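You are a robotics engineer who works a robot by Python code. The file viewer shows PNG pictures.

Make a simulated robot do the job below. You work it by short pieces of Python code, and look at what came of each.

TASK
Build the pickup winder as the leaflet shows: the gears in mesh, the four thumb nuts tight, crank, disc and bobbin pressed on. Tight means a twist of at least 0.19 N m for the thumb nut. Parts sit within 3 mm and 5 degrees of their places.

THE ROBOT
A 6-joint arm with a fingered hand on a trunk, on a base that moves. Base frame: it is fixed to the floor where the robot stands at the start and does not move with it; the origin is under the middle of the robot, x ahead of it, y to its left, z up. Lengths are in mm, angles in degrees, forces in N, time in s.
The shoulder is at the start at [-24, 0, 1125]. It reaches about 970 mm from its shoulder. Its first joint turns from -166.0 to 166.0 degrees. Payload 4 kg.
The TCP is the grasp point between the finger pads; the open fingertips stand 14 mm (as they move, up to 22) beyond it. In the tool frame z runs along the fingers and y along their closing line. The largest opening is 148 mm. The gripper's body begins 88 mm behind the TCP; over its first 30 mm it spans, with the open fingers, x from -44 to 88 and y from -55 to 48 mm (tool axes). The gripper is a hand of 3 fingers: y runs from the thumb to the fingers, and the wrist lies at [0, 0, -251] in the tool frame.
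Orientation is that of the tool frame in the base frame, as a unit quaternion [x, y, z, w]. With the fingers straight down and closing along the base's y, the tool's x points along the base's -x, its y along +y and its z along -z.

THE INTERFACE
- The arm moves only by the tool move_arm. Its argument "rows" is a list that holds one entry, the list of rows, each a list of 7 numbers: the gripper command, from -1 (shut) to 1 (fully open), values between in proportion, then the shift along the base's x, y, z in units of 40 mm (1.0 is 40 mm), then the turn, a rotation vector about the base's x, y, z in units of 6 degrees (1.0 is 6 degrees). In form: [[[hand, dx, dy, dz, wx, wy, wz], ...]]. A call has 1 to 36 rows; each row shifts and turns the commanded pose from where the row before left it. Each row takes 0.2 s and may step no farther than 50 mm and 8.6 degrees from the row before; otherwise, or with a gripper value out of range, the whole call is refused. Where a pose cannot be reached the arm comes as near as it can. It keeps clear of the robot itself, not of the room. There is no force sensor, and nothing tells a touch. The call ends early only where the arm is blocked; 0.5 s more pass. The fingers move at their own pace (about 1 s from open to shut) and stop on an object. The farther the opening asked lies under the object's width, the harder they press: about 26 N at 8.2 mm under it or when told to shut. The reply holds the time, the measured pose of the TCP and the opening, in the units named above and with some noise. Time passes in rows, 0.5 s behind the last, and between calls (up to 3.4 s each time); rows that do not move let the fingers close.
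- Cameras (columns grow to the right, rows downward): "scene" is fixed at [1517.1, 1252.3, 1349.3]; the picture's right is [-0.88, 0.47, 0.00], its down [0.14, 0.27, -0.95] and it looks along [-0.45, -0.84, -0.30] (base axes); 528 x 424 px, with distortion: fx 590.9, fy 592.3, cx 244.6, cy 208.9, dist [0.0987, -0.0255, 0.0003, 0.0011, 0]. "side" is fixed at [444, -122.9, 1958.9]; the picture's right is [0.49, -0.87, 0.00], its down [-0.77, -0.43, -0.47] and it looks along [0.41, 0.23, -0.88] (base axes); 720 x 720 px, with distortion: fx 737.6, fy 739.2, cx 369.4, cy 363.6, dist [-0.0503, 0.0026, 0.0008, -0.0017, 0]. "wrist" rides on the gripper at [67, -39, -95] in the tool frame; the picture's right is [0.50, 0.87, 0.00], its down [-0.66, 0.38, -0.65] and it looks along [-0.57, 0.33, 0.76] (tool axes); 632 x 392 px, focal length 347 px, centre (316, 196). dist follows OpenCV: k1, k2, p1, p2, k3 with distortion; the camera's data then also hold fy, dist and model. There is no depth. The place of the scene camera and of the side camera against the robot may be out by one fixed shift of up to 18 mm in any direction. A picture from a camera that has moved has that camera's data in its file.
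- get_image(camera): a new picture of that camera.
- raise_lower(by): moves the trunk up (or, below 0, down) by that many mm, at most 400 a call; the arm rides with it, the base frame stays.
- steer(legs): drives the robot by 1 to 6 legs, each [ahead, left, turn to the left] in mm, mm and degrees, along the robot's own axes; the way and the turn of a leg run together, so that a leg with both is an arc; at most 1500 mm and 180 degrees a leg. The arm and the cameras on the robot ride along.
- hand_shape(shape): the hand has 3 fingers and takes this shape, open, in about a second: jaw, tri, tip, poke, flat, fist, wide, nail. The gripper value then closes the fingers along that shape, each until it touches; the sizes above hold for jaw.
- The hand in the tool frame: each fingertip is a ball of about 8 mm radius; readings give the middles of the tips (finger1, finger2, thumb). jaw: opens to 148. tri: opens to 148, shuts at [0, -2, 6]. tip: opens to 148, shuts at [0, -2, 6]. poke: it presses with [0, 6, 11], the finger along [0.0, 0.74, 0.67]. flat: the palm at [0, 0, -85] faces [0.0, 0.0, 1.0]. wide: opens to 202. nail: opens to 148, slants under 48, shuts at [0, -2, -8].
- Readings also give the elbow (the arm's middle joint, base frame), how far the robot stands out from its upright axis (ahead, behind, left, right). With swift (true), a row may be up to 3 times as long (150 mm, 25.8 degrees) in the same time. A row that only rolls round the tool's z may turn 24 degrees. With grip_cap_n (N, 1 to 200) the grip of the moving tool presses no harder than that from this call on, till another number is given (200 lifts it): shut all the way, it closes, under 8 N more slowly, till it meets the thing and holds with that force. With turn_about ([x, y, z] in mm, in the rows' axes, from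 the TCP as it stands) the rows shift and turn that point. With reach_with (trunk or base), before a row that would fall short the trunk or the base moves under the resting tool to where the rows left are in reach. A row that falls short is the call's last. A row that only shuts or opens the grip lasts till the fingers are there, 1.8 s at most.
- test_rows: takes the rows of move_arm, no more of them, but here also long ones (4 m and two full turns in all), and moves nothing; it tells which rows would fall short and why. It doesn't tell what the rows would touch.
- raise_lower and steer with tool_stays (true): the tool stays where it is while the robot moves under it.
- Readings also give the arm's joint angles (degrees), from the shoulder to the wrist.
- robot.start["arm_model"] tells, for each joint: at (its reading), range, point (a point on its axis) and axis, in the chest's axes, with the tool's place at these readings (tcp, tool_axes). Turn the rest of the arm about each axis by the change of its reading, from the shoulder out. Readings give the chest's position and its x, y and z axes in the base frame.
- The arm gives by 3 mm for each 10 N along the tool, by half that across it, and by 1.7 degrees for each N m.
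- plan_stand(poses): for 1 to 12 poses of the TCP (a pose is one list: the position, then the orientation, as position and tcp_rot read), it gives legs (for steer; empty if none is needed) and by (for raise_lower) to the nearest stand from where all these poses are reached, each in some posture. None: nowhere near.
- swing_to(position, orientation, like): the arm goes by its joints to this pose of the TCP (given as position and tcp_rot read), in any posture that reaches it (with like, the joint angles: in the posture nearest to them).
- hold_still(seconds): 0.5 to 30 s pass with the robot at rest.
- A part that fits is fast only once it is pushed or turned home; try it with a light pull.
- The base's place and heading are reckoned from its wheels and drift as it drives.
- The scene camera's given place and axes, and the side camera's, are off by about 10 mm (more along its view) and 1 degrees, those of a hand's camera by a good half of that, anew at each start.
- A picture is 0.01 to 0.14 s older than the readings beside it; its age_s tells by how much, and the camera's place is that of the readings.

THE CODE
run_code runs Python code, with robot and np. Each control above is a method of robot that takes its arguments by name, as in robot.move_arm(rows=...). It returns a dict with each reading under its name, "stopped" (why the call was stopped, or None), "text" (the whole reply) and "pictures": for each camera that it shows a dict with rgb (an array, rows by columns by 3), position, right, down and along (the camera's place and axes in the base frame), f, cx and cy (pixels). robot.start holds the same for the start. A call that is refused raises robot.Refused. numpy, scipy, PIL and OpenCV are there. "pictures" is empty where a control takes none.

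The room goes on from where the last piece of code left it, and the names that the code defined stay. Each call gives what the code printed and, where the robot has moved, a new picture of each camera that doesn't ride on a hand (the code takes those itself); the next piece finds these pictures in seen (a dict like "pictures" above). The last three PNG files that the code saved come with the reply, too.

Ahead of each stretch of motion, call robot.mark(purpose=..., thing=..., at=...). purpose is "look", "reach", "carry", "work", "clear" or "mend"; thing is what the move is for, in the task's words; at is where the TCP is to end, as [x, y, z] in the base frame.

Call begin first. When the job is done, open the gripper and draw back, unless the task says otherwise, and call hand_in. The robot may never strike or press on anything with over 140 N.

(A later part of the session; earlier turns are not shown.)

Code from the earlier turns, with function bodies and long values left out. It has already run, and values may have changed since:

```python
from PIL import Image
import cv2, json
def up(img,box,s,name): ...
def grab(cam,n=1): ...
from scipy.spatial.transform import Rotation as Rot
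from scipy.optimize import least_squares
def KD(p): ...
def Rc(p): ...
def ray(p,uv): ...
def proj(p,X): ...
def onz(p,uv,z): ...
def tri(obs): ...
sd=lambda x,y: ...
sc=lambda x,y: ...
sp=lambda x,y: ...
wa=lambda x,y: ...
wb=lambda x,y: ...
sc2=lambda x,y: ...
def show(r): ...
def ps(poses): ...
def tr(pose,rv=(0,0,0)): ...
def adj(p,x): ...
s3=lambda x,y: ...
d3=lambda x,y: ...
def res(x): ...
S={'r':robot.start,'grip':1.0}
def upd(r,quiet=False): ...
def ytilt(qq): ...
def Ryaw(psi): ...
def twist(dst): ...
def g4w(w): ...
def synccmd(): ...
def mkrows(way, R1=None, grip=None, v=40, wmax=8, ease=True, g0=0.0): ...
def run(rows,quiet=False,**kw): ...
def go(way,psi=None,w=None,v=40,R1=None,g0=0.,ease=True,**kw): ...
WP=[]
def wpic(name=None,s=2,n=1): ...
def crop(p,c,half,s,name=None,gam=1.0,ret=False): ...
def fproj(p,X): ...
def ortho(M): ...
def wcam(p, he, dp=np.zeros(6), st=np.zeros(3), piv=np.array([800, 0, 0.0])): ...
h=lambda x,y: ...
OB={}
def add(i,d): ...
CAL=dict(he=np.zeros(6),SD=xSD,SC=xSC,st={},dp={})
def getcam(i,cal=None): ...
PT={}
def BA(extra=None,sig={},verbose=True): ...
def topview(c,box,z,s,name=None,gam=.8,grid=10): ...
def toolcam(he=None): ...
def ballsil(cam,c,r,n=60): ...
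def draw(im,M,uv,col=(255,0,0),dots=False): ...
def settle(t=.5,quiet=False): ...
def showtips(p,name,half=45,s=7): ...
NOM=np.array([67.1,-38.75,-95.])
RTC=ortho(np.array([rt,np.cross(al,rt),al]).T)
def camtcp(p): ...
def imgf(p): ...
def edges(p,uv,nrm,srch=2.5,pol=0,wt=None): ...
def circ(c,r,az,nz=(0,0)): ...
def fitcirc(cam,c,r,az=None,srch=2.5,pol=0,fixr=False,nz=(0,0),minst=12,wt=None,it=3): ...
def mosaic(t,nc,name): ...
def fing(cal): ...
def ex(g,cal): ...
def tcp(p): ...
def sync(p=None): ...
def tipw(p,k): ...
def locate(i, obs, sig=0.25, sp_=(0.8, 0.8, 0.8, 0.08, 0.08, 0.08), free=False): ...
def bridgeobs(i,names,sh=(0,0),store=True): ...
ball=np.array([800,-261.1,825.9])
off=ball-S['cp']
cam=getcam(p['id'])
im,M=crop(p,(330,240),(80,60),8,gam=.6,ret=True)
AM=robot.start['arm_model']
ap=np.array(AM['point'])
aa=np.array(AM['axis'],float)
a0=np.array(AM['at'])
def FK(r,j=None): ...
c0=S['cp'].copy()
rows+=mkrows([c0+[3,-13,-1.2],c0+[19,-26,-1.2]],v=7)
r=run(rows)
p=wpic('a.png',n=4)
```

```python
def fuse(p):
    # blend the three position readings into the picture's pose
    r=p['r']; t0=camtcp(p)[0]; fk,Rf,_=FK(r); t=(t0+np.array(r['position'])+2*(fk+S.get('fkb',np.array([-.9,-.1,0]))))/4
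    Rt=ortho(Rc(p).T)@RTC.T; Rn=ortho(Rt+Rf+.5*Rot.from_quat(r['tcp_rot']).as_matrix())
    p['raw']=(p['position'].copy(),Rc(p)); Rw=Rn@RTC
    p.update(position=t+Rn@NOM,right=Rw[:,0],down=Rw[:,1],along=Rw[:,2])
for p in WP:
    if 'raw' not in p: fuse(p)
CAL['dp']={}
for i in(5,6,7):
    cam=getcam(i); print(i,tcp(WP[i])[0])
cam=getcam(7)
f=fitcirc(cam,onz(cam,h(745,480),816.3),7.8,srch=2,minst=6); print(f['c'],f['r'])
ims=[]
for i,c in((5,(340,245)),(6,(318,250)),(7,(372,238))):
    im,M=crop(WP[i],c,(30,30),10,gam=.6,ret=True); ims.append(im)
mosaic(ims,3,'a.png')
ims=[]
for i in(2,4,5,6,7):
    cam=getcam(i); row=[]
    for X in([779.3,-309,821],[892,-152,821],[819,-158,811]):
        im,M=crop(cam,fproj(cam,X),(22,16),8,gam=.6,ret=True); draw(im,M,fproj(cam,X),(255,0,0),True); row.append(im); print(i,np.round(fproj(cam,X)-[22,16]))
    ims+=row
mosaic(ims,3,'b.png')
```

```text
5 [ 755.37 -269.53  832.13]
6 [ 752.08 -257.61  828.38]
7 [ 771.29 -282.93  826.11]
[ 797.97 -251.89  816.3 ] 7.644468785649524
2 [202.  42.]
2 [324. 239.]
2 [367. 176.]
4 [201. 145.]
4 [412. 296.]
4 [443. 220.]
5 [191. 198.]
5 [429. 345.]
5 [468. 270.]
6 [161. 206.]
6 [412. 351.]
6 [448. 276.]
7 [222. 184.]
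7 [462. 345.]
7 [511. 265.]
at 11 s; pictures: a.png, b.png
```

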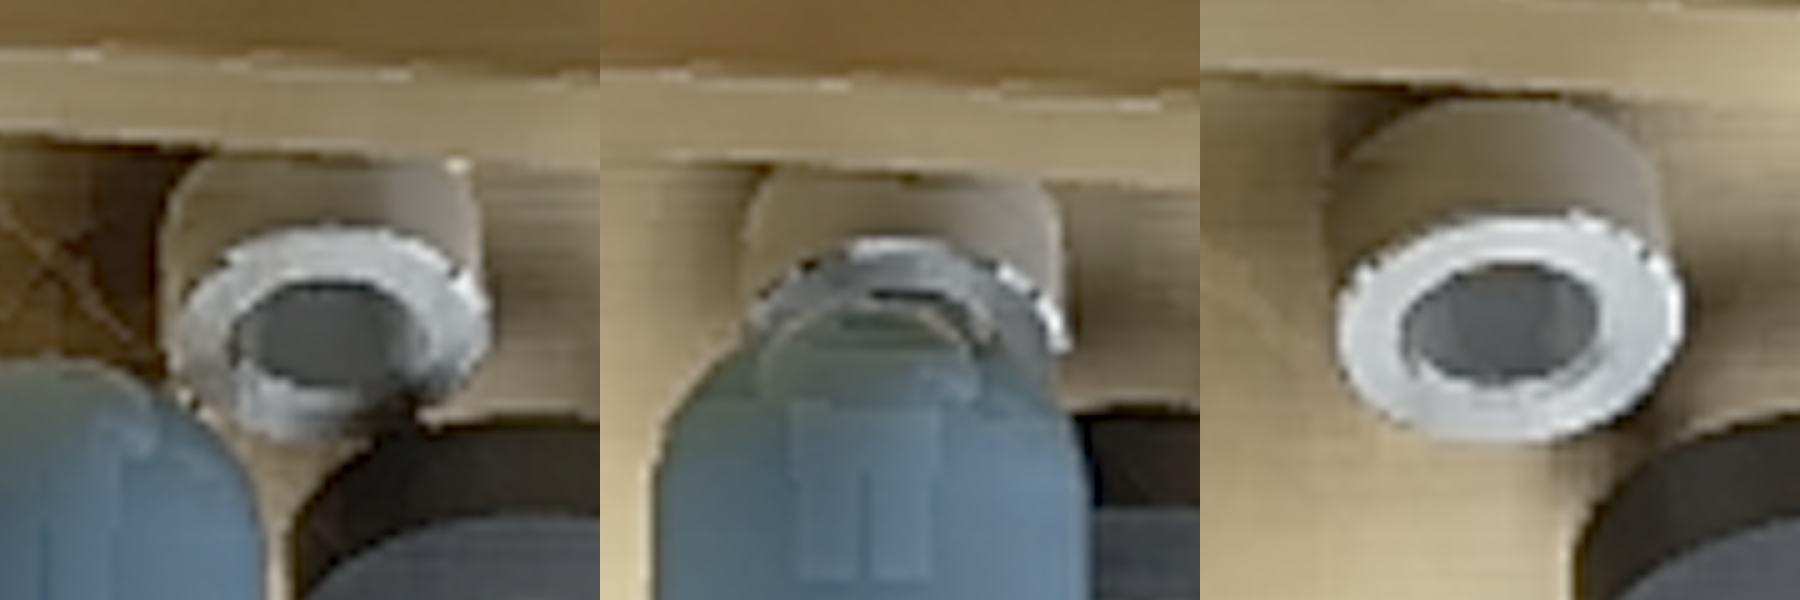

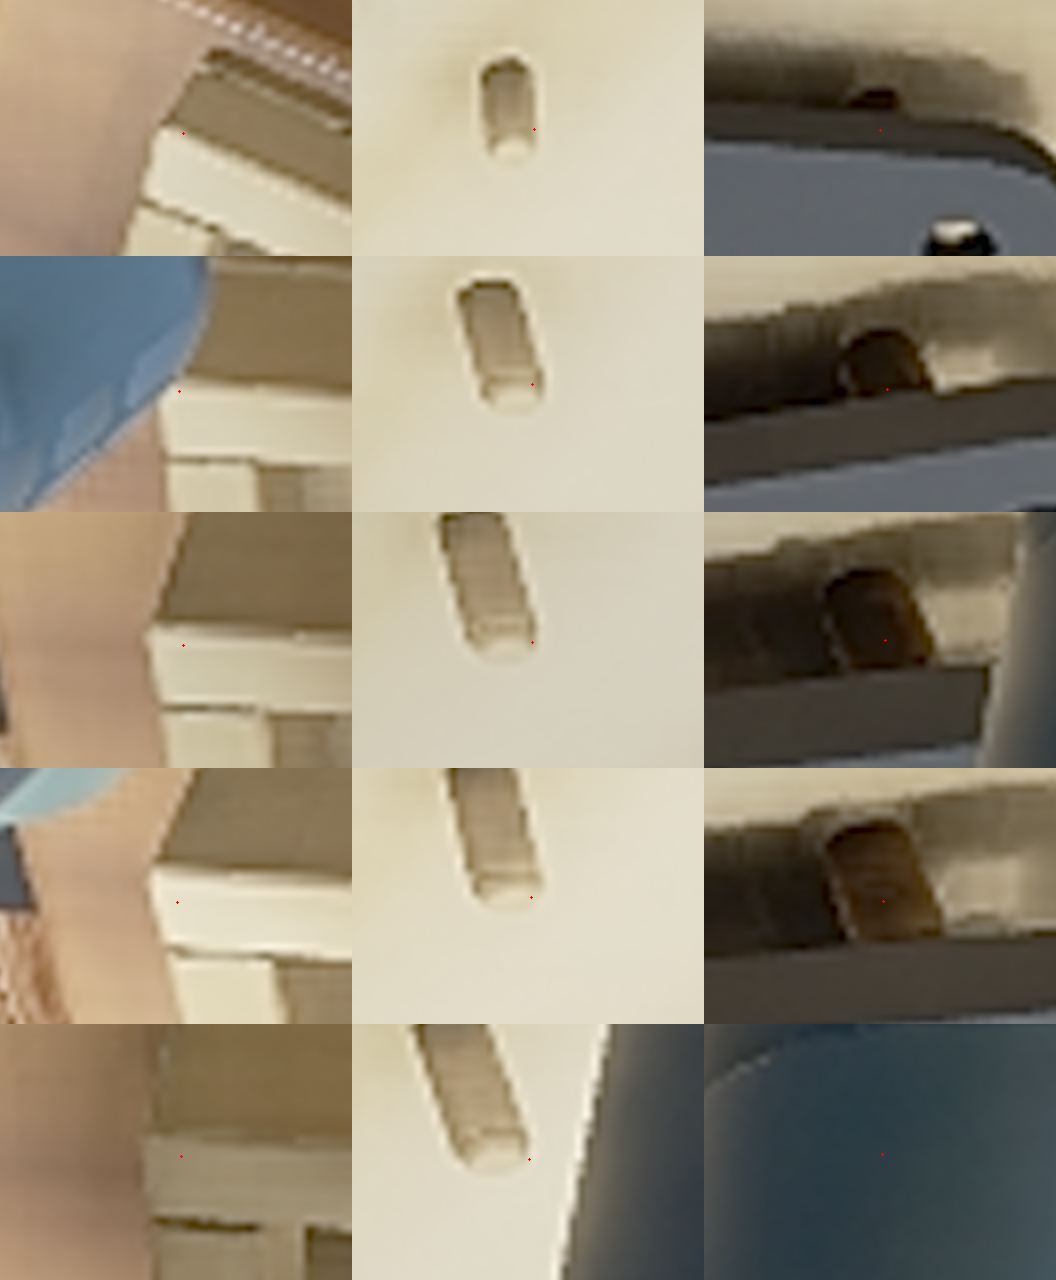

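```python
org={2:[(202,42),(324,239)],4:[(201,145),(412,296)],5:[(191,198),(429,345)],6:[(161,206),(412,351)],7:[(222,184),(462,345)]}
A_={2:(163,125),4:(160,124),5:(147,113),6:(152,100),7:(141,111)};B_={2:(142,201),4:(167,202),5:(163,194),6:(168,180),7:(150,194)};C_={2:(160,150),4:(162,137),5:(151,131),6:(157,122),7:(145,128)}
for i in org:
    for n,d,k in(('trA',A_,0),('trB',B_,0),('peg1',C_,1)):
        OB.setdefault(n,{})[i]=np.array(org[i][k])+(np.array(d[i])+.5)/8-.5
OB['wash2'][5]=fitcirc(getcam(5),PT['wash2']+[0,-1,0],7.8,az=np.arange(110,300,5),srch=2,minst=6)['uv']
s=BA(lambda g,cal:ex(g,cal)+[(g['trA'][2]-g['trB'][2])/.1],sig={2:.3,4:.3,1:.4,5:.3,6:.3,7:.3})
for n in('wash2','trA','trB','peg1','bNR','bN','bs1','bs2','bF','bFR','nut1'): print(n,PT[n])
print(toolcam()['position'])
for i in(5,6,7): print(i,tcp(WP[i])[0],tipw(WP[i],1))
cam=getcam(7); z=PT['wash2'][2]
f=fitcirc(cam,onz(cam,h(745,480),z),7.8,srch=2,minst=6); print(f['c'],f['r'])
for hh in (6,7,8,9):
    f2=fitcirc(cam,f['c']-[0,0,hh],f['r'],az=np.arange(140,260,5),srch=3,minst=4,fixr=True); print(hh,f2['c'],f2['rms'])
```

```text
he [ 1.23 -5.91 -5.38  0.25 -0.2  -0.1 ] SD [11.88 10.81 18.86 -0.32  0.57  0.23] SC [-3.61  4.77 12.13 -0.14  1.14  0.82] st {0: array([0.28, 2.  , 0.04])}
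SD rms 0.28 worst pink 0.7 
SC rms 0.41 worst nut1 0.7 
0 rms 0.45 worst cfr 1.1 [ 0.    0.01 -0.29  0.03 -0.06  0.  ]
1 rms 0.52 worst red top 1.4 [-0.03 -0.19 -0.2  -0.03  0.01 -0.07]
2 rms 0.17 worst wash1 0.3 [-0.1  -0.04  0.01 -0.02  0.08  0.07]
4 rms 0.11 worst peg1 0.2 [-0.23 -0.23  0.04 -0.04  0.   -0.01]
5 rms 0.14 worst trB 0.3 [-0.08  0.21  0.07  0.01  0.02  0.01]
6 rms 0.19 worst trA 0.3 [ 0.41 -0.03  0.4  -0.04 -0.01  0.04]
7 rms 0.41 worst trA 0.6 [ 0.07  0.24 -0.    0.05 -0.03 -0.07]
wash2 [ 797.54 -248.19  814.44]
trA [ 778.8  -310.98  819.33]
trB [ 784.77 -310.45  819.33]
peg1 [ 896.67 -151.21  817.87]
bNR [ 807.32 -236.67  824.66]
bN [ 845.97 -198.34  822.94]
bs1 [ 887.56 -203.28  820.54]
bs2 [ 928.58 -208.41  818.4 ]
bF [ 970.31 -213.26  815.96]
bFR [ 999.27 -259.51  813.59]
nut1 [ 790.98 -104.79  819.16]
[ 74.63 -41.68 -95.21]
5 [ 755.26 -269.3   832.18] [ 799.06 -260.94  825.9 ]
6 [ 752.5  -257.64  828.79] [ 796.32 -249.27  822.61]
7 [ 771.43 -282.72  826.17] [ 815.24 -274.38  819.93]
[ 799.24 -251.08  814.44] 7.769946517774852
6 [ 797.99 -251.82  808.44] 0.14050879676859757
7 [ 798.36 -251.06  807.44] 0.1843195681393175
8 [ 799.29 -250.71  806.44] 0.19323953929100102
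9 [ 800.21 -250.36  805.44] 0.1944688937167368
at 11 s; pictures: none, as the robot has not moved
```

```python
def wpic(name=None,s=2,n=3):
    p=grab('wrist',n); p['r']={k:v for k,v in S['r'].items() if k not in('pictures','text')}; p['stand']=S.get('stand',0); p['id']=len(WP); WP.append(p); fuse(p)
    if name: Image.fromarray(p['rgb']).resize((int(632*s),int(392*s)),Image.LANCZOS).save(name)
    print('pic',p['id'],'tcp',tcp(p)[0],'cmd',S['cp']); return p
print('arm hole',onz(getcam(7),h(812,549),824.7))
sync(WP[7]); t,Rt=tcp(WP[7]); off=Rt@np.array([-38.6,22.3,6.2]); c0=S['cp'].copy()
T=np.array([799.0,-250.3,0])-off; T[2]=823.7
robot.mark(purpose='mend',thing='white spacer',at=T.tolist())
rows=mkrows([c0+[0,0,6],np.r_[T[:2],833]],v=10)
rows+=[[S['grip'],0,0,-dz/40,0,0,0] for dz in(4,3.3,2)]
r=run(rows)
p=wpic('a.png'); print(r['fingertips'],FK(r)[0])
def ncc_track(i,j,X,half=10,srch=8):
    # find the patch round X of picture i in picture j (level patch)
    a,b=getcam(i),getcam(j); uv=fproj(b,X); g=np.arange(-half,half+.1,.5)
    U=np.stack(np.meshgrid(uv[0]+g,uv[1]+g),-1); d=np.concatenate([(U-[316,196])/346.7,np.ones(U.shape[:2]+(1,))],-1)@Rc(b)
    Xs=b['position']+d*((X[2]-b['position'][2])/d[...,2:]); ua=fproj(a,Xs).astype(np.float32)
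    Tm=cv2.remap(imgf(WP[i]),ua[...,0],ua[...,1],cv2.INTER_CUBIC)
    g2=np.arange(-half-srch,half+srch+.1,.5); U2=np.stack(np.meshgrid(uv[0]+g2,uv[1]+g2),-1).astype(np.float32)
    Im=cv2.remap(imgf(WP[j]),U2[...,0],U2[...,1],cv2.INTER_CUBIC)
    m=cv2.matchTemplate(Im,Tm,cv2.TM_CCOEFF_NORMED); y,x_=np.unravel_index(m.argmax(),m.shape)
    if min(y,x_)==0 or y==m.shape[0]-1 or x_==m.shape[1]-1: return None,0
    pk=lambda a,b,c:.5*(a-c)/(a-2*b+c)
    dxy=np.array([x_+pk(*m[y,x_-1:x_+2]),y+pk(*m[y-1:y+2,x_])])*.5-srch
    return uv+dxy,float(m.max())
obs=[]
for n in('trA','trB','peg1'):
    uv,sc_=ncc_track(6,p['id'],PT[n],7); print(n,sc_); obs.append((PT[n],uv))
locate(p['id'],obs); print(tcp(p)[0])
ims=[crop(WP[i],(316,262),(35,35),9,gam=.6,ret=True)[0] for i in(6,p['id'])]; mosaic(ims,2,'b.png')
```

```text
arm hole [ 807.71 -234.4   824.7 ]
t 12.7 pos [755.3, -258.1, 828.0] yaw/tilt [-20.04   0.03  -0.47] w 73.5 j [30.4, 49.2, 0.0, 81.3, 6.0, 42.6, -90.5] base [209.9, -82.7, 14.1]  
pic 8 tcp [ 755.21 -258.65  827.03] cmd [ 755.06 -257.85  823.7 ]
[[38.5, 23.0, 6.2], [-38.5, 22.3, 6.0], [-0.4, -43.4, 5.6]] [ 755.69 -258.75  826.68]
trA 0.9857049584388733
trB 0.985500156879425
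peg1 0.961434543132782
dp [ 1.06  0.2  -0.02  0.01 -0.01 -0.02] res px [0.01 0.05 0.06]
[ 756.29 -258.47  827.03]
at 13 s; pictures: scene, side, a.png, b.png
```

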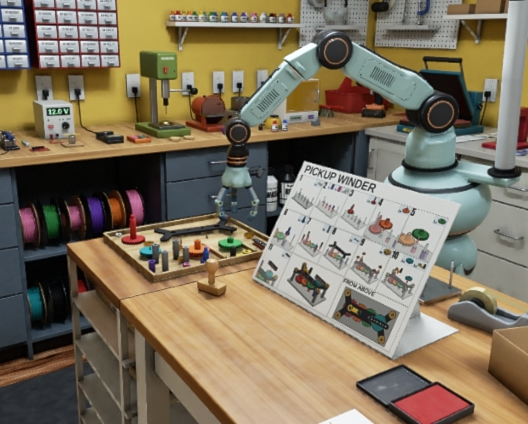

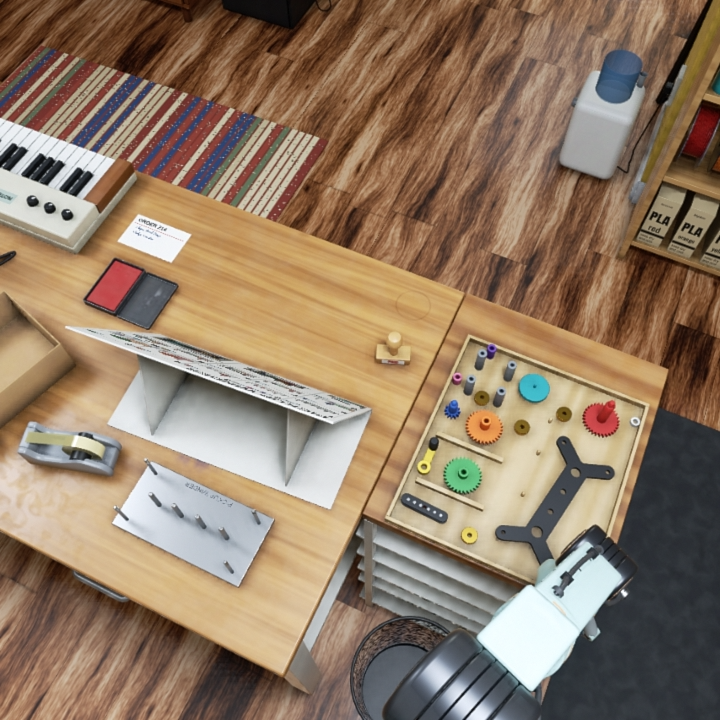

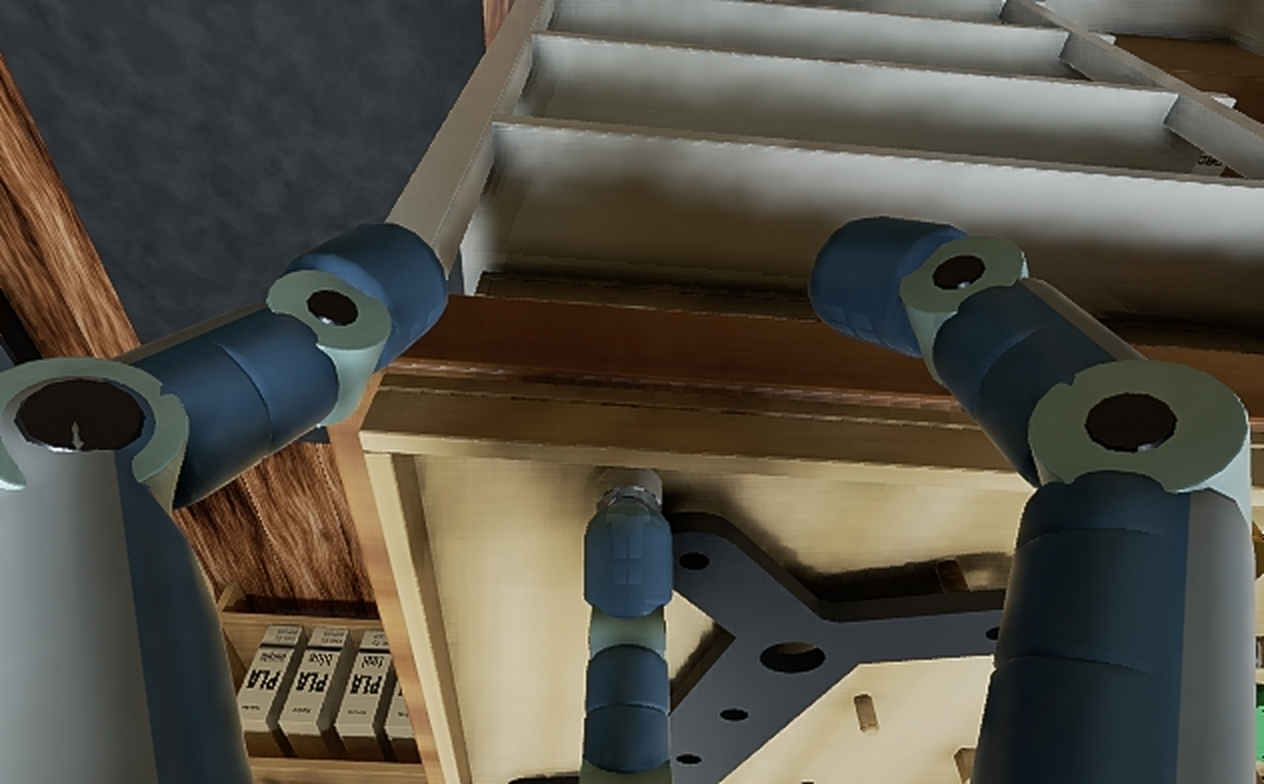

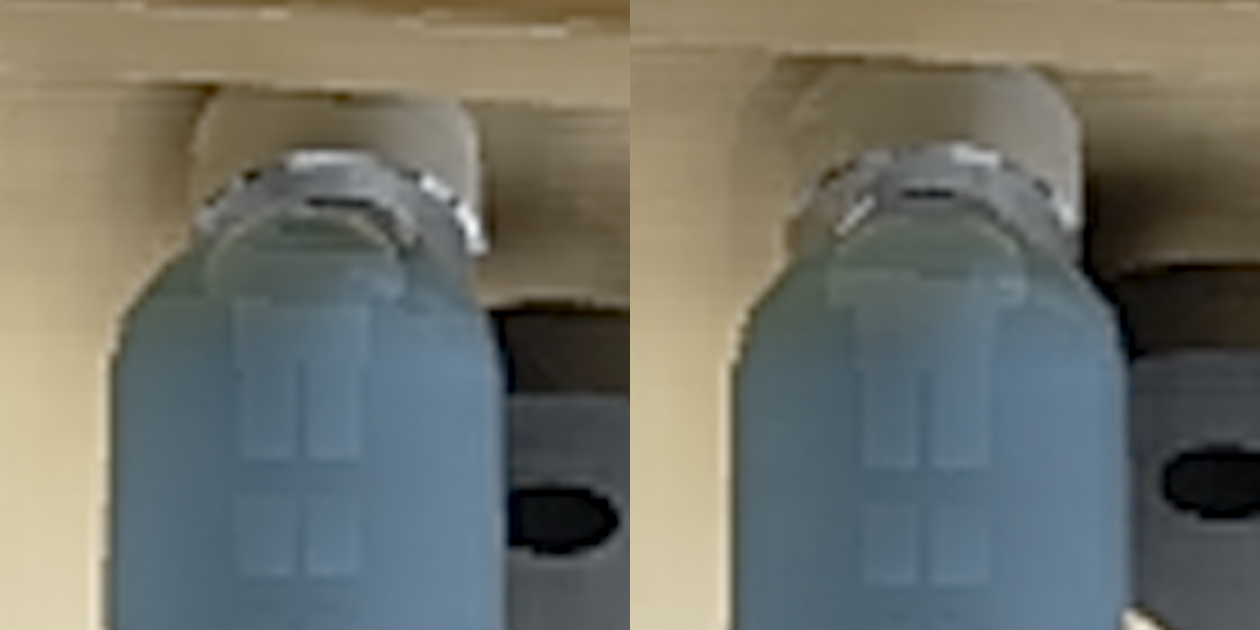

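```python
c0=S['cp'].copy()
robot.mark(purpose='work',thing='white spacer',at=(c0+[9,-12,1]).tolist())
r=go(c0+[9,-12,.7],v=4)
p=wpic('a.png'); print(r['fingertips'],FK(r)[0])
ims=[crop(WP[i],(316,262),(35,35),9,gam=.6,ret=True)[0] for i in(8,p['id'])]; mosaic(ims,2,'b.png')
```

```text
t 14.1 pos [763.9, -269.1, 827.2] yaw/tilt [-20.04   0.15  -0.49] w 73.8 j [31.2, 50.6, 0.0, 78.2, 6.0, 44.4, -91.3] base [209.9, -82.7, 14.1]  
pic 9 tcp [ 763.21 -269.49  827.21] cmd [ 764.06 -269.85  824.4 ]
[[38.5, 23.0, 6.2], [-39.4, 23.1, 6.2], [-0.4, -43.4, 5.6]] [ 763.57 -269.61  826.98]
at 14 s; pictures: scene, side, a.png, b.png
```

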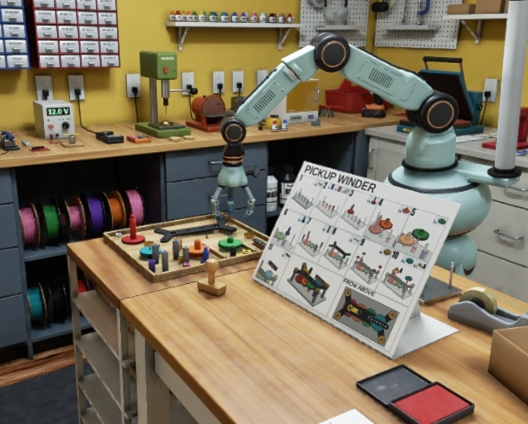

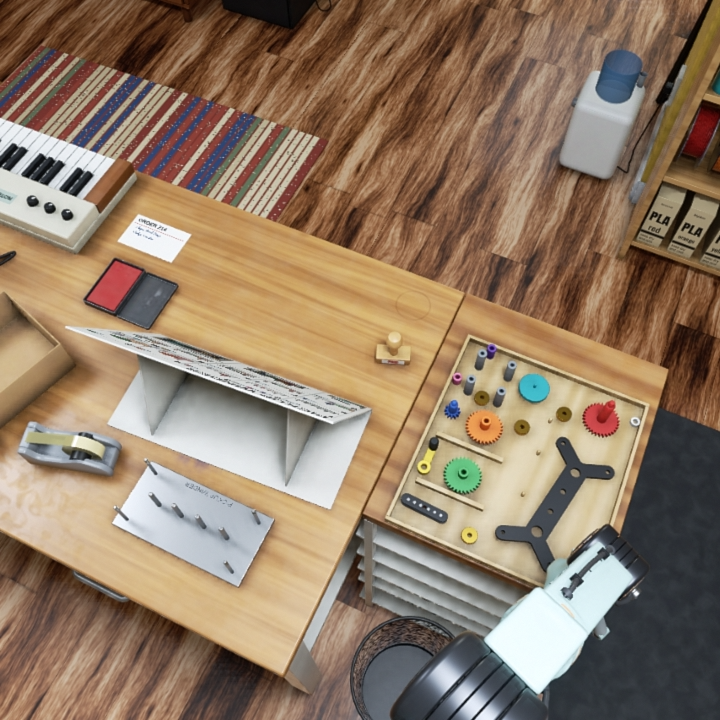

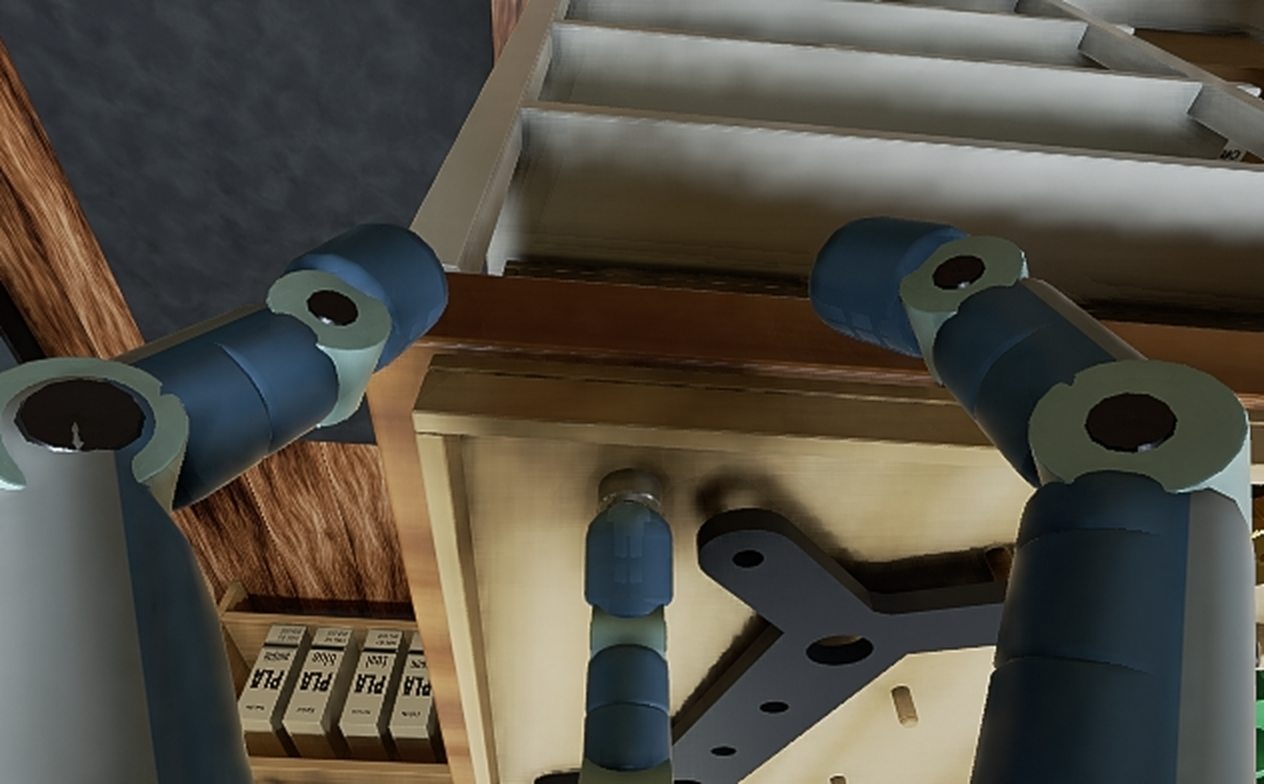

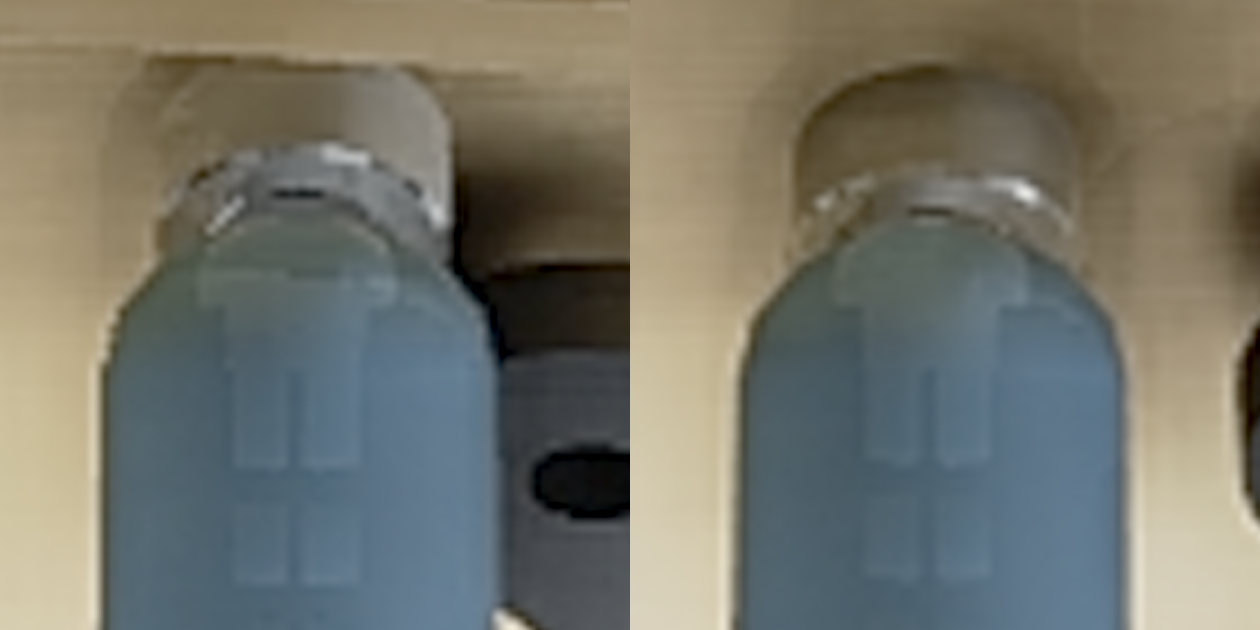

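```python
c0=S['cp'].copy()
robot.mark(purpose='work',thing='white spacer',at=(c0+[1,-9,0]).tolist())
rows=mkrows([c0+[1,-9,0]],v=4)+[[S['grip'],0,0,dz/40,0,0,0] for dz in(2,3,6)]
run(rows)
robot.mark(purpose='reach',thing='white spacer',at=[807,-271,845])
r=go([S['cp']+[0,0,14],[807,-271,846]],w=30,v=18,g0=.2)
p=wpic('a.png'); print(r['fingertips'])
```

```text
t 16.2 pos [765.0, -280.5, 836.3] yaw/tilt [-20.28  -0.02  -0.11] w 73.8 j [32.1, 50.4, 0.0, 76.9, 5.6, 46.4, -91.7] base [209.9, -82.7, 14.1]  
t 17.5 pos [808.4, -272.6, 847.1] yaw/tilt [-20.17   0.     0.  ] w 29.1 j [30.3, 55.0, 0.0, 64.3, 4.7, 54.3, -88.9] base [209.9, -82.7, 14.1]  
pic 10 tcp [ 807.41 -272.54  847.3 ] cmd [ 807. -271.  846.]
[[14.9, 9.0, 2.8], [-15.6, 9.4, 3.4], [-0.2, -18.7, 4.1]]
at 18 s; pictures: scene, side, a.png
```

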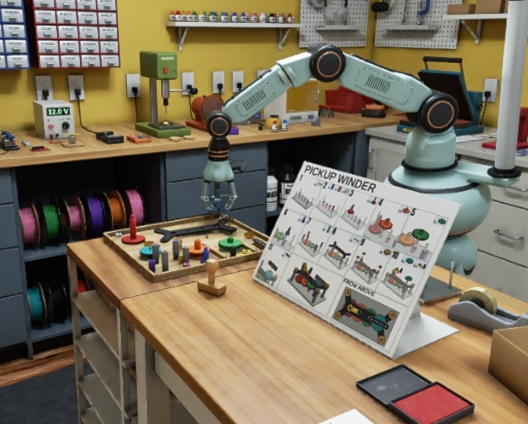

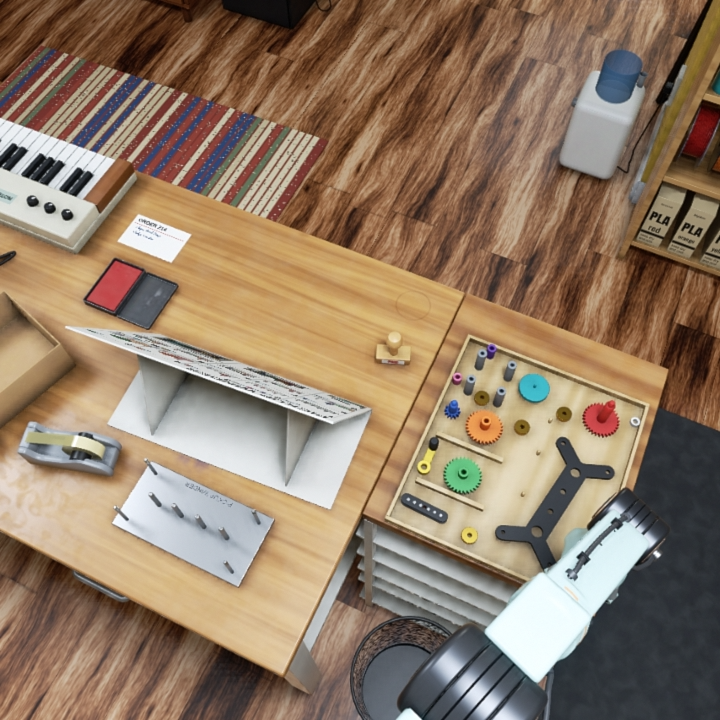

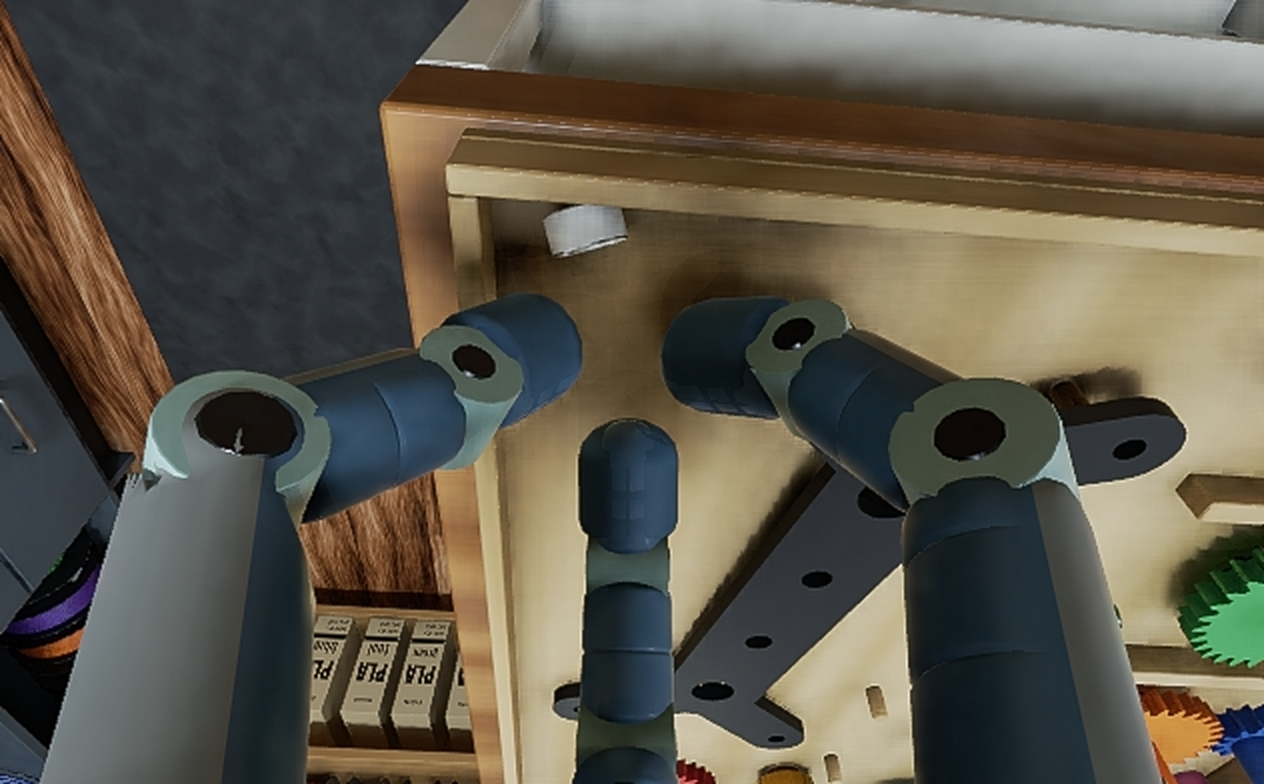

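```python
r=settle(); p=wpic('a.png'); print(r['fingertips'])
ims=[crop(WP[i],(285,115),(45,35),9,gam=.6,ret=True)[0] for i in(10,p['id'])]; mosaic(ims,2,'b.png')
obs=[]
for n in('trA','trB','peg1'):
    uv,sc_=ncc_track(4,p['id'],PT[n],7); print(n,sc_)
    if sc_>.8: obs.append((PT[n],uv))
locate(p['id'],obs)
topview(p['id'],(770,830,-320,-250),814.5,12,'c.png');
```

```text
t 18.0 pos [808.4, -272.9, 847.2] yaw/tilt [-20.17  -0.02  -0.11] w 30.6 j [30.4, 55.0, 0.0, 64.4, 4.8, 54.1, -88.9] base [209.9, -82.7, 14.1]  
pic 11 tcp [ 807.37 -273.14  847.13] cmd [ 807. -271.  846.]
[[18.8, 10.7, 6.1], [-18.5, 11.7, 4.8], [0.4, -23.0, 6.3]]
trA 0.6732087135314941
trB 0.9715941548347473
peg1 0.5054159164428711
dp [ 0.25  0.71  0.01  0.01 -0.01  0.01] res px [0.02]
at 18 s; pictures: scene, side, a.png, b.png, c.png
```

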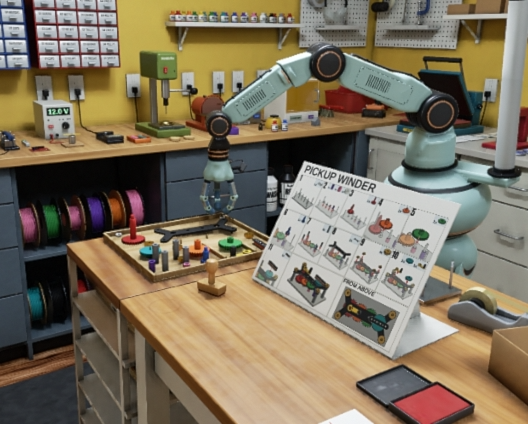

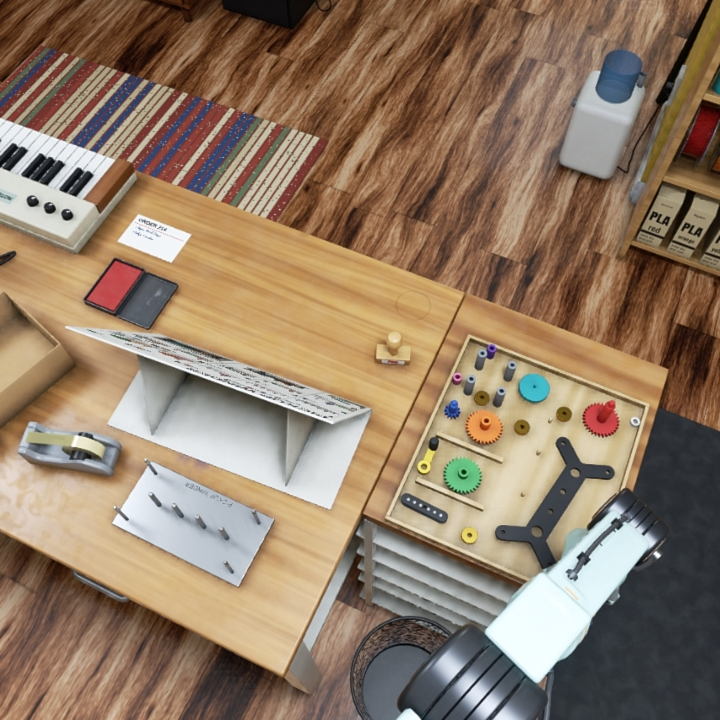

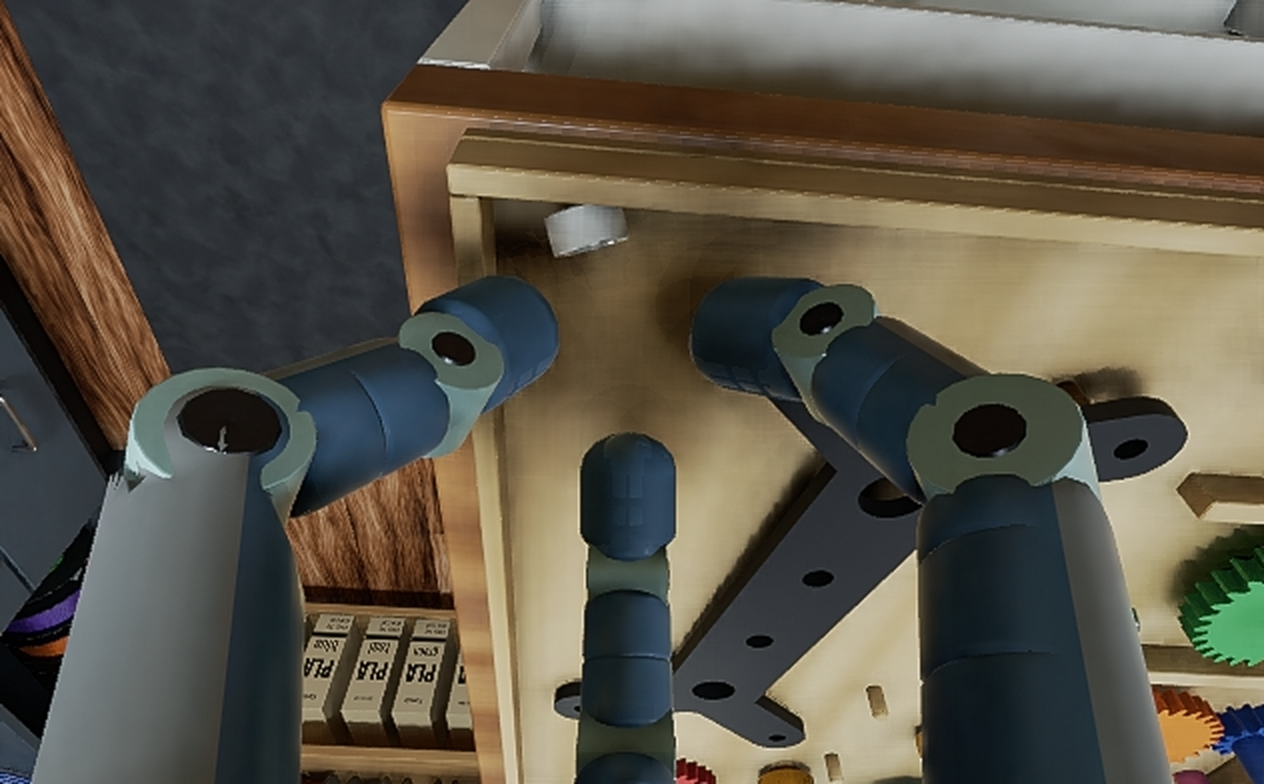

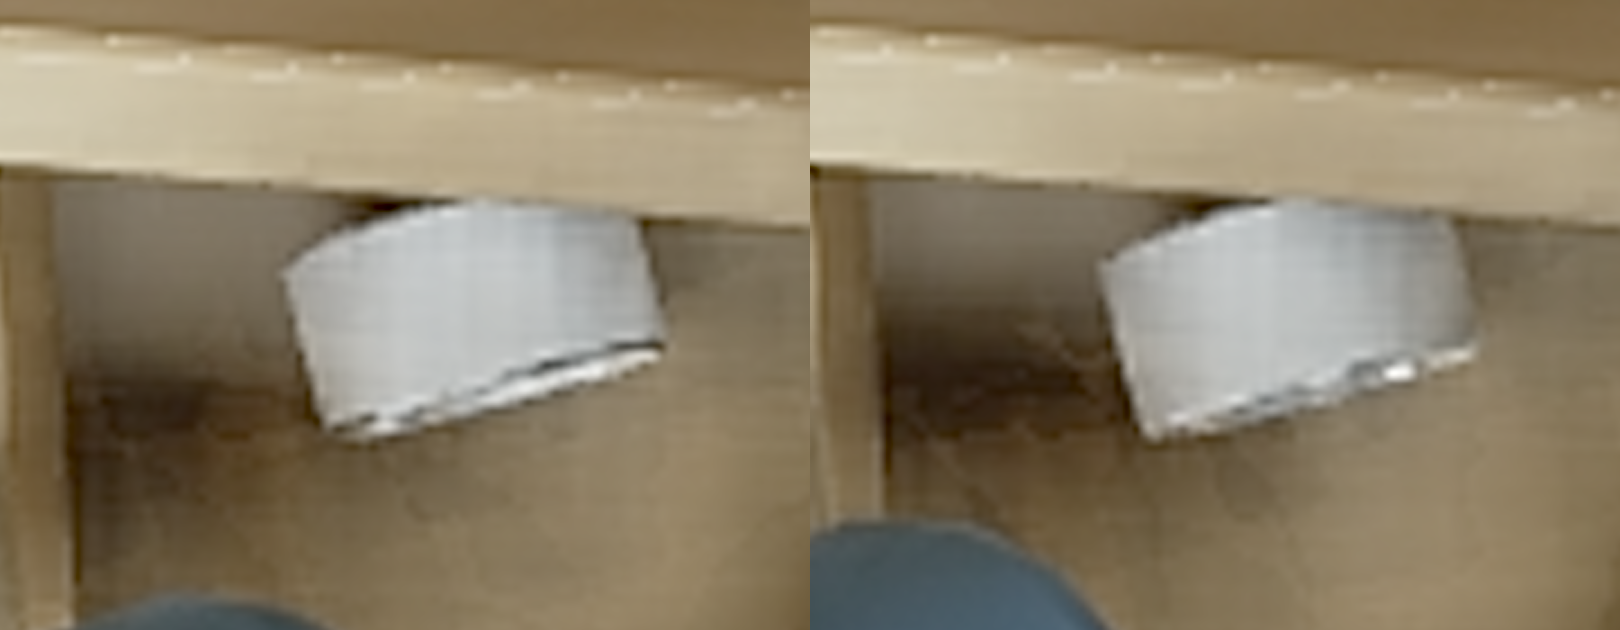

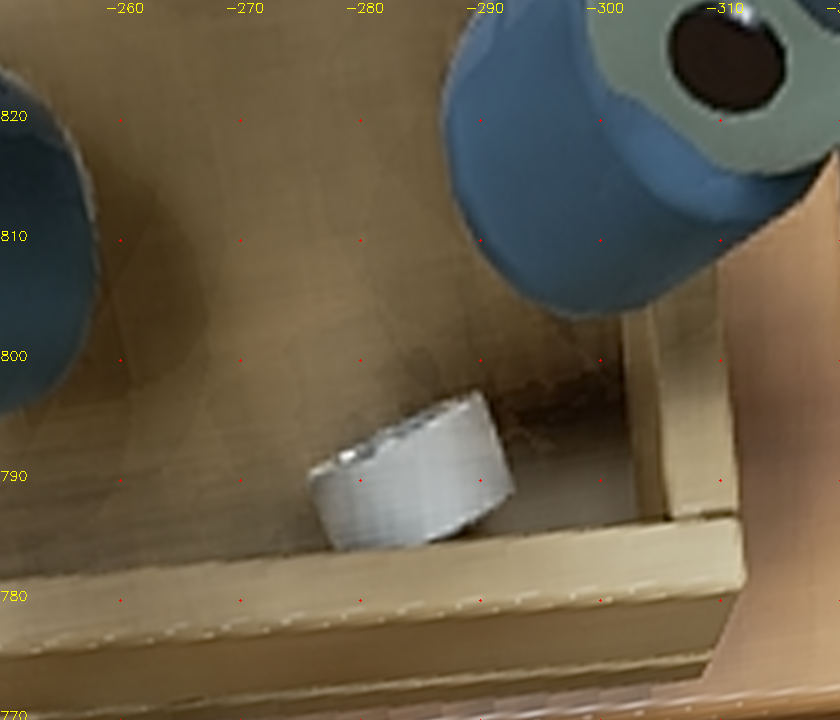

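```python
def cylpts(c,ax,r,L,n=72):
    ax=np.array(ax,float); ax/=np.linalg.norm(ax); a=np.cross(ax,[0.1,0.2,1.] if abs(ax[2])<.9 else [1.,0,0]); a/=np.linalg.norm(a); b=np.cross(ax,a)
    t=np.linspace(0,2*np.pi,n); ring=r*(np.outer(np.cos(t),a)+np.outer(np.sin(t),b)); return np.array(c)+ring+ax*L/2,np.array(c)+ring-ax*L/2
def hulld(uv,pts):
    H=cv2.convexHull((uv*100).astype(np.float32)); return np.array([cv2.pointPolygonTest(H,(float(a*100),float(b*100)),True)/100 for a,b in pts])
sil=np.array([(293,280),(312,350),(333,425),(345,441),(420,424),(500,402),(580,380),(660,357),(662,330),(651,275),(640,225),(330,247),(400,222),(470,203)],float); sil=(sil+.5)/9-.5+[240,80]
cam=getcam(11); ZF=806.5
def wpose(x):
    az,e=np.radians(x[2:4]); ax=np.array([np.cos(az)*np.cos(e),np.sin(az)*np.cos(e),np.sin(e)]); return np.array([x[0],x[1],ZF+x[4]*np.cos(e)+x[5]/2*abs(np.sin(e))]),ax
def f(x):
    c,ax=wpose(x); return np.r_[hulld(fproj(cam,np.vstack(cylpts(c,ax,x[4],x[5]))),sil),(x[4]-7.8)*2,(x[5]-8)*2]
for e0 in(0,25,35):
    s=least_squares(f,[789,-284.5,22,e0,7.8,8],diff_step=1e-4); print(s.x,np.abs(s.fun).max())
c,ax=wpose(s.x); A,B=cylpts(c,ax,*s.x[4:6]); print('c',c,'Q',A[A[:,2].argmax()],'P',B[B[:,2].argmax()],'pivot',B[B[:,2].argmin()])
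nw=np.array([np.cos(np.radians(4.8)),np.sin(np.radians(4.8)),0]); d=(B-PT['trB'])@nw; print('wall gap',d[B[:,2]<819.4].min(),B[np.where(B[:,2]<819.4,d,99).argmin()])
im,M=crop(cam,(292,115),(32,24),18,gam=.6,ret=True); draw(im,M,fproj(cam,A)); draw(im,M,fproj(cam,B),(0,0,255)); Image.fromarray(im).save('a.png')
```

```text
[ 789.09 -284.36   25.7    23.24    7.72    8.08] 0.3582889489201815
[ 789.09 -284.36   25.71   23.25    7.72    8.09] 0.3579552026460396
[ 789.47 -284.22   26.53   27.87    7.72    7.96] 0.30909780861941544
c [ 789.47 -284.22  815.19] Q [ 789.35 -284.18  823.87] P [ 783.05 -287.32  820.15] pivot [ 789.44 -283.95  806.5 ]
wall gap -0.7940688619772955 [ 781.62 -282.45  818.46]
at 18 s; pictures: a.png
```

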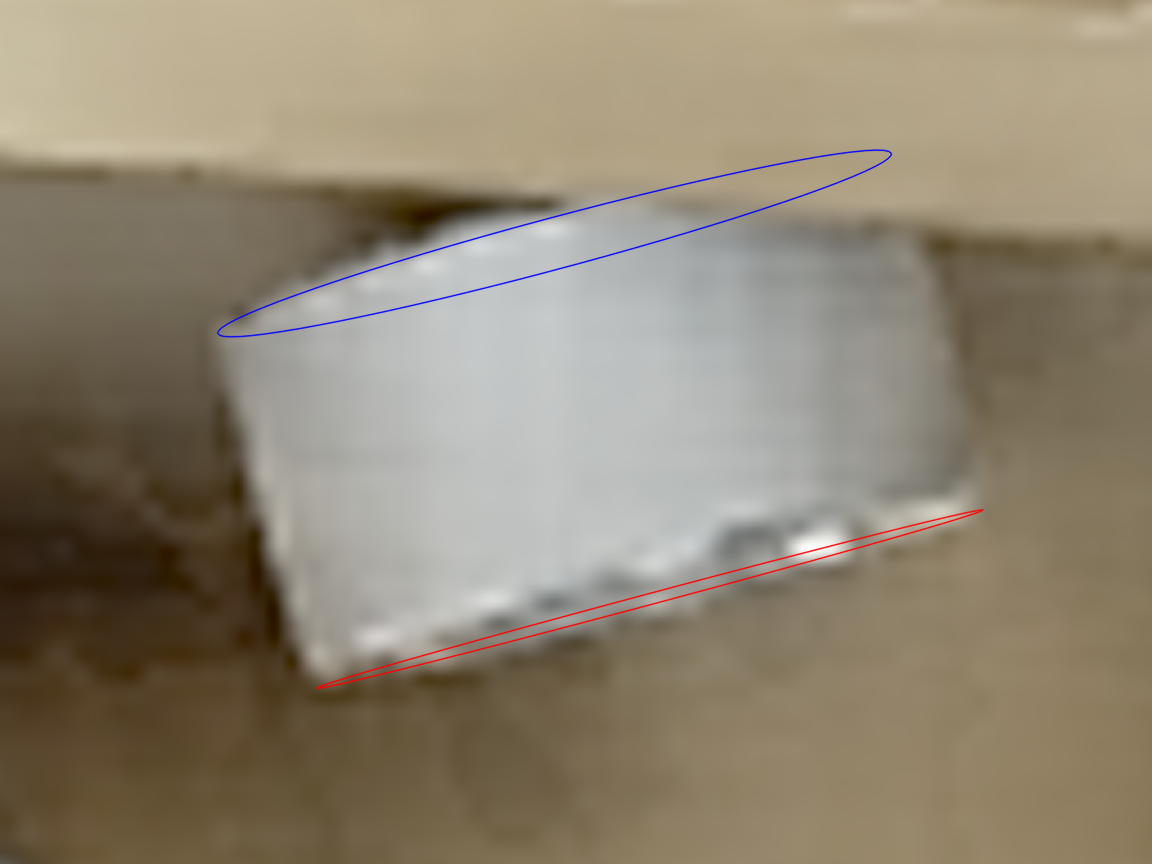

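```python
sync(WP[11]); t,Rt=tcp(WP[11]); off=Rt@np.array([-19.1,11.0,5.8]); dr=np.array([np.cos(np.radians(26.5)),np.sin(np.radians(26.5)),0]); Pw=np.array([783.05,-287.32,828.3])
T=Pw-9*dr-off
robot.mark(purpose='mend',thing='white spacer',at=(Pw-off).tolist())
r=go([np.r_[T[:2]-2*dr[:2],846],T],v=16)
p=wpic('a.png'); print(r['fingertips'])
def loc(j,ref,half=7,th=.85):
    obs=[]
    for n,i in ref:
        X=PT[n] if isinstance(n,str) else np.array(n,float); u=fproj(getcam(j),X)
        if not(15<u[0]<617 and 15<u[1]<377): continue
        uv,sc_=ncc_track(i,j,X,half)
        if sc_>th: obs.append((X,uv))
        print(n,round(sc_,2),end='; ')
    locate(j,obs); print('tcp',tcp(WP[j])[0])
loc(p['id'],[('trA',7),('trB',7),('peg1',7),([789.4,-284,819],11)]); print('ball',tcp(p)[0]+off,'want',T+off)
```

```text
t 19.6 pos [753.0, -295.0, 834.7] yaw/tilt [-20.17   0.09  -0.13] w 30.6 j [33.8, 49.8, 0.0, 78.9, 6.1, 45.1, -93.8] base [209.9, -82.7, 14.1]  
pic 12 tcp [ 751.57 -294.87  833.59] cmd [ 753.27 -295.08  834.07]
[[18.8, 10.7, 6.1], [-18.5, 11.7, 4.8], [0.4, -23.0, 6.3]]
trA 0.46; trB 0.48; peg1 0; [789.4, -284, 819] 0.21; Traceback (most recent call last):
  File "code35", line 15, in loc
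    locate(j,obs); print('tcp',tcp(WP[j])[0])
    ~~~~~~^^^^^^^
  File "code24", line 6, in locate
    s=least_squares(f,np.zeros(6),loss='soft_l1'); CAL['dp'][i]=s.x
  File "code24", line 5, in <lambda>
    f=lambda d:np.r_[((fproj(wcam(p,CAL['he'],d,st),X)-U)/sig).ravel(),d/np.array(sp_)]
                       ~~~~~^^^^^^^^^^^^^^^^^^^^^^^^^^
  File "code14", line 5, in fproj
    X=np.array(X,float); c=(X-p['position'])@Rc(p).T; x_=c[...,0]/c[...,2]; y_=c[...,1]/c[...,2]
                            ~^~~~~~~~~~~~~~
ValueError: operands could not be broadcast together with shapes (0,) (3,)
at 20 s; pictures: scene, side, a.png
```

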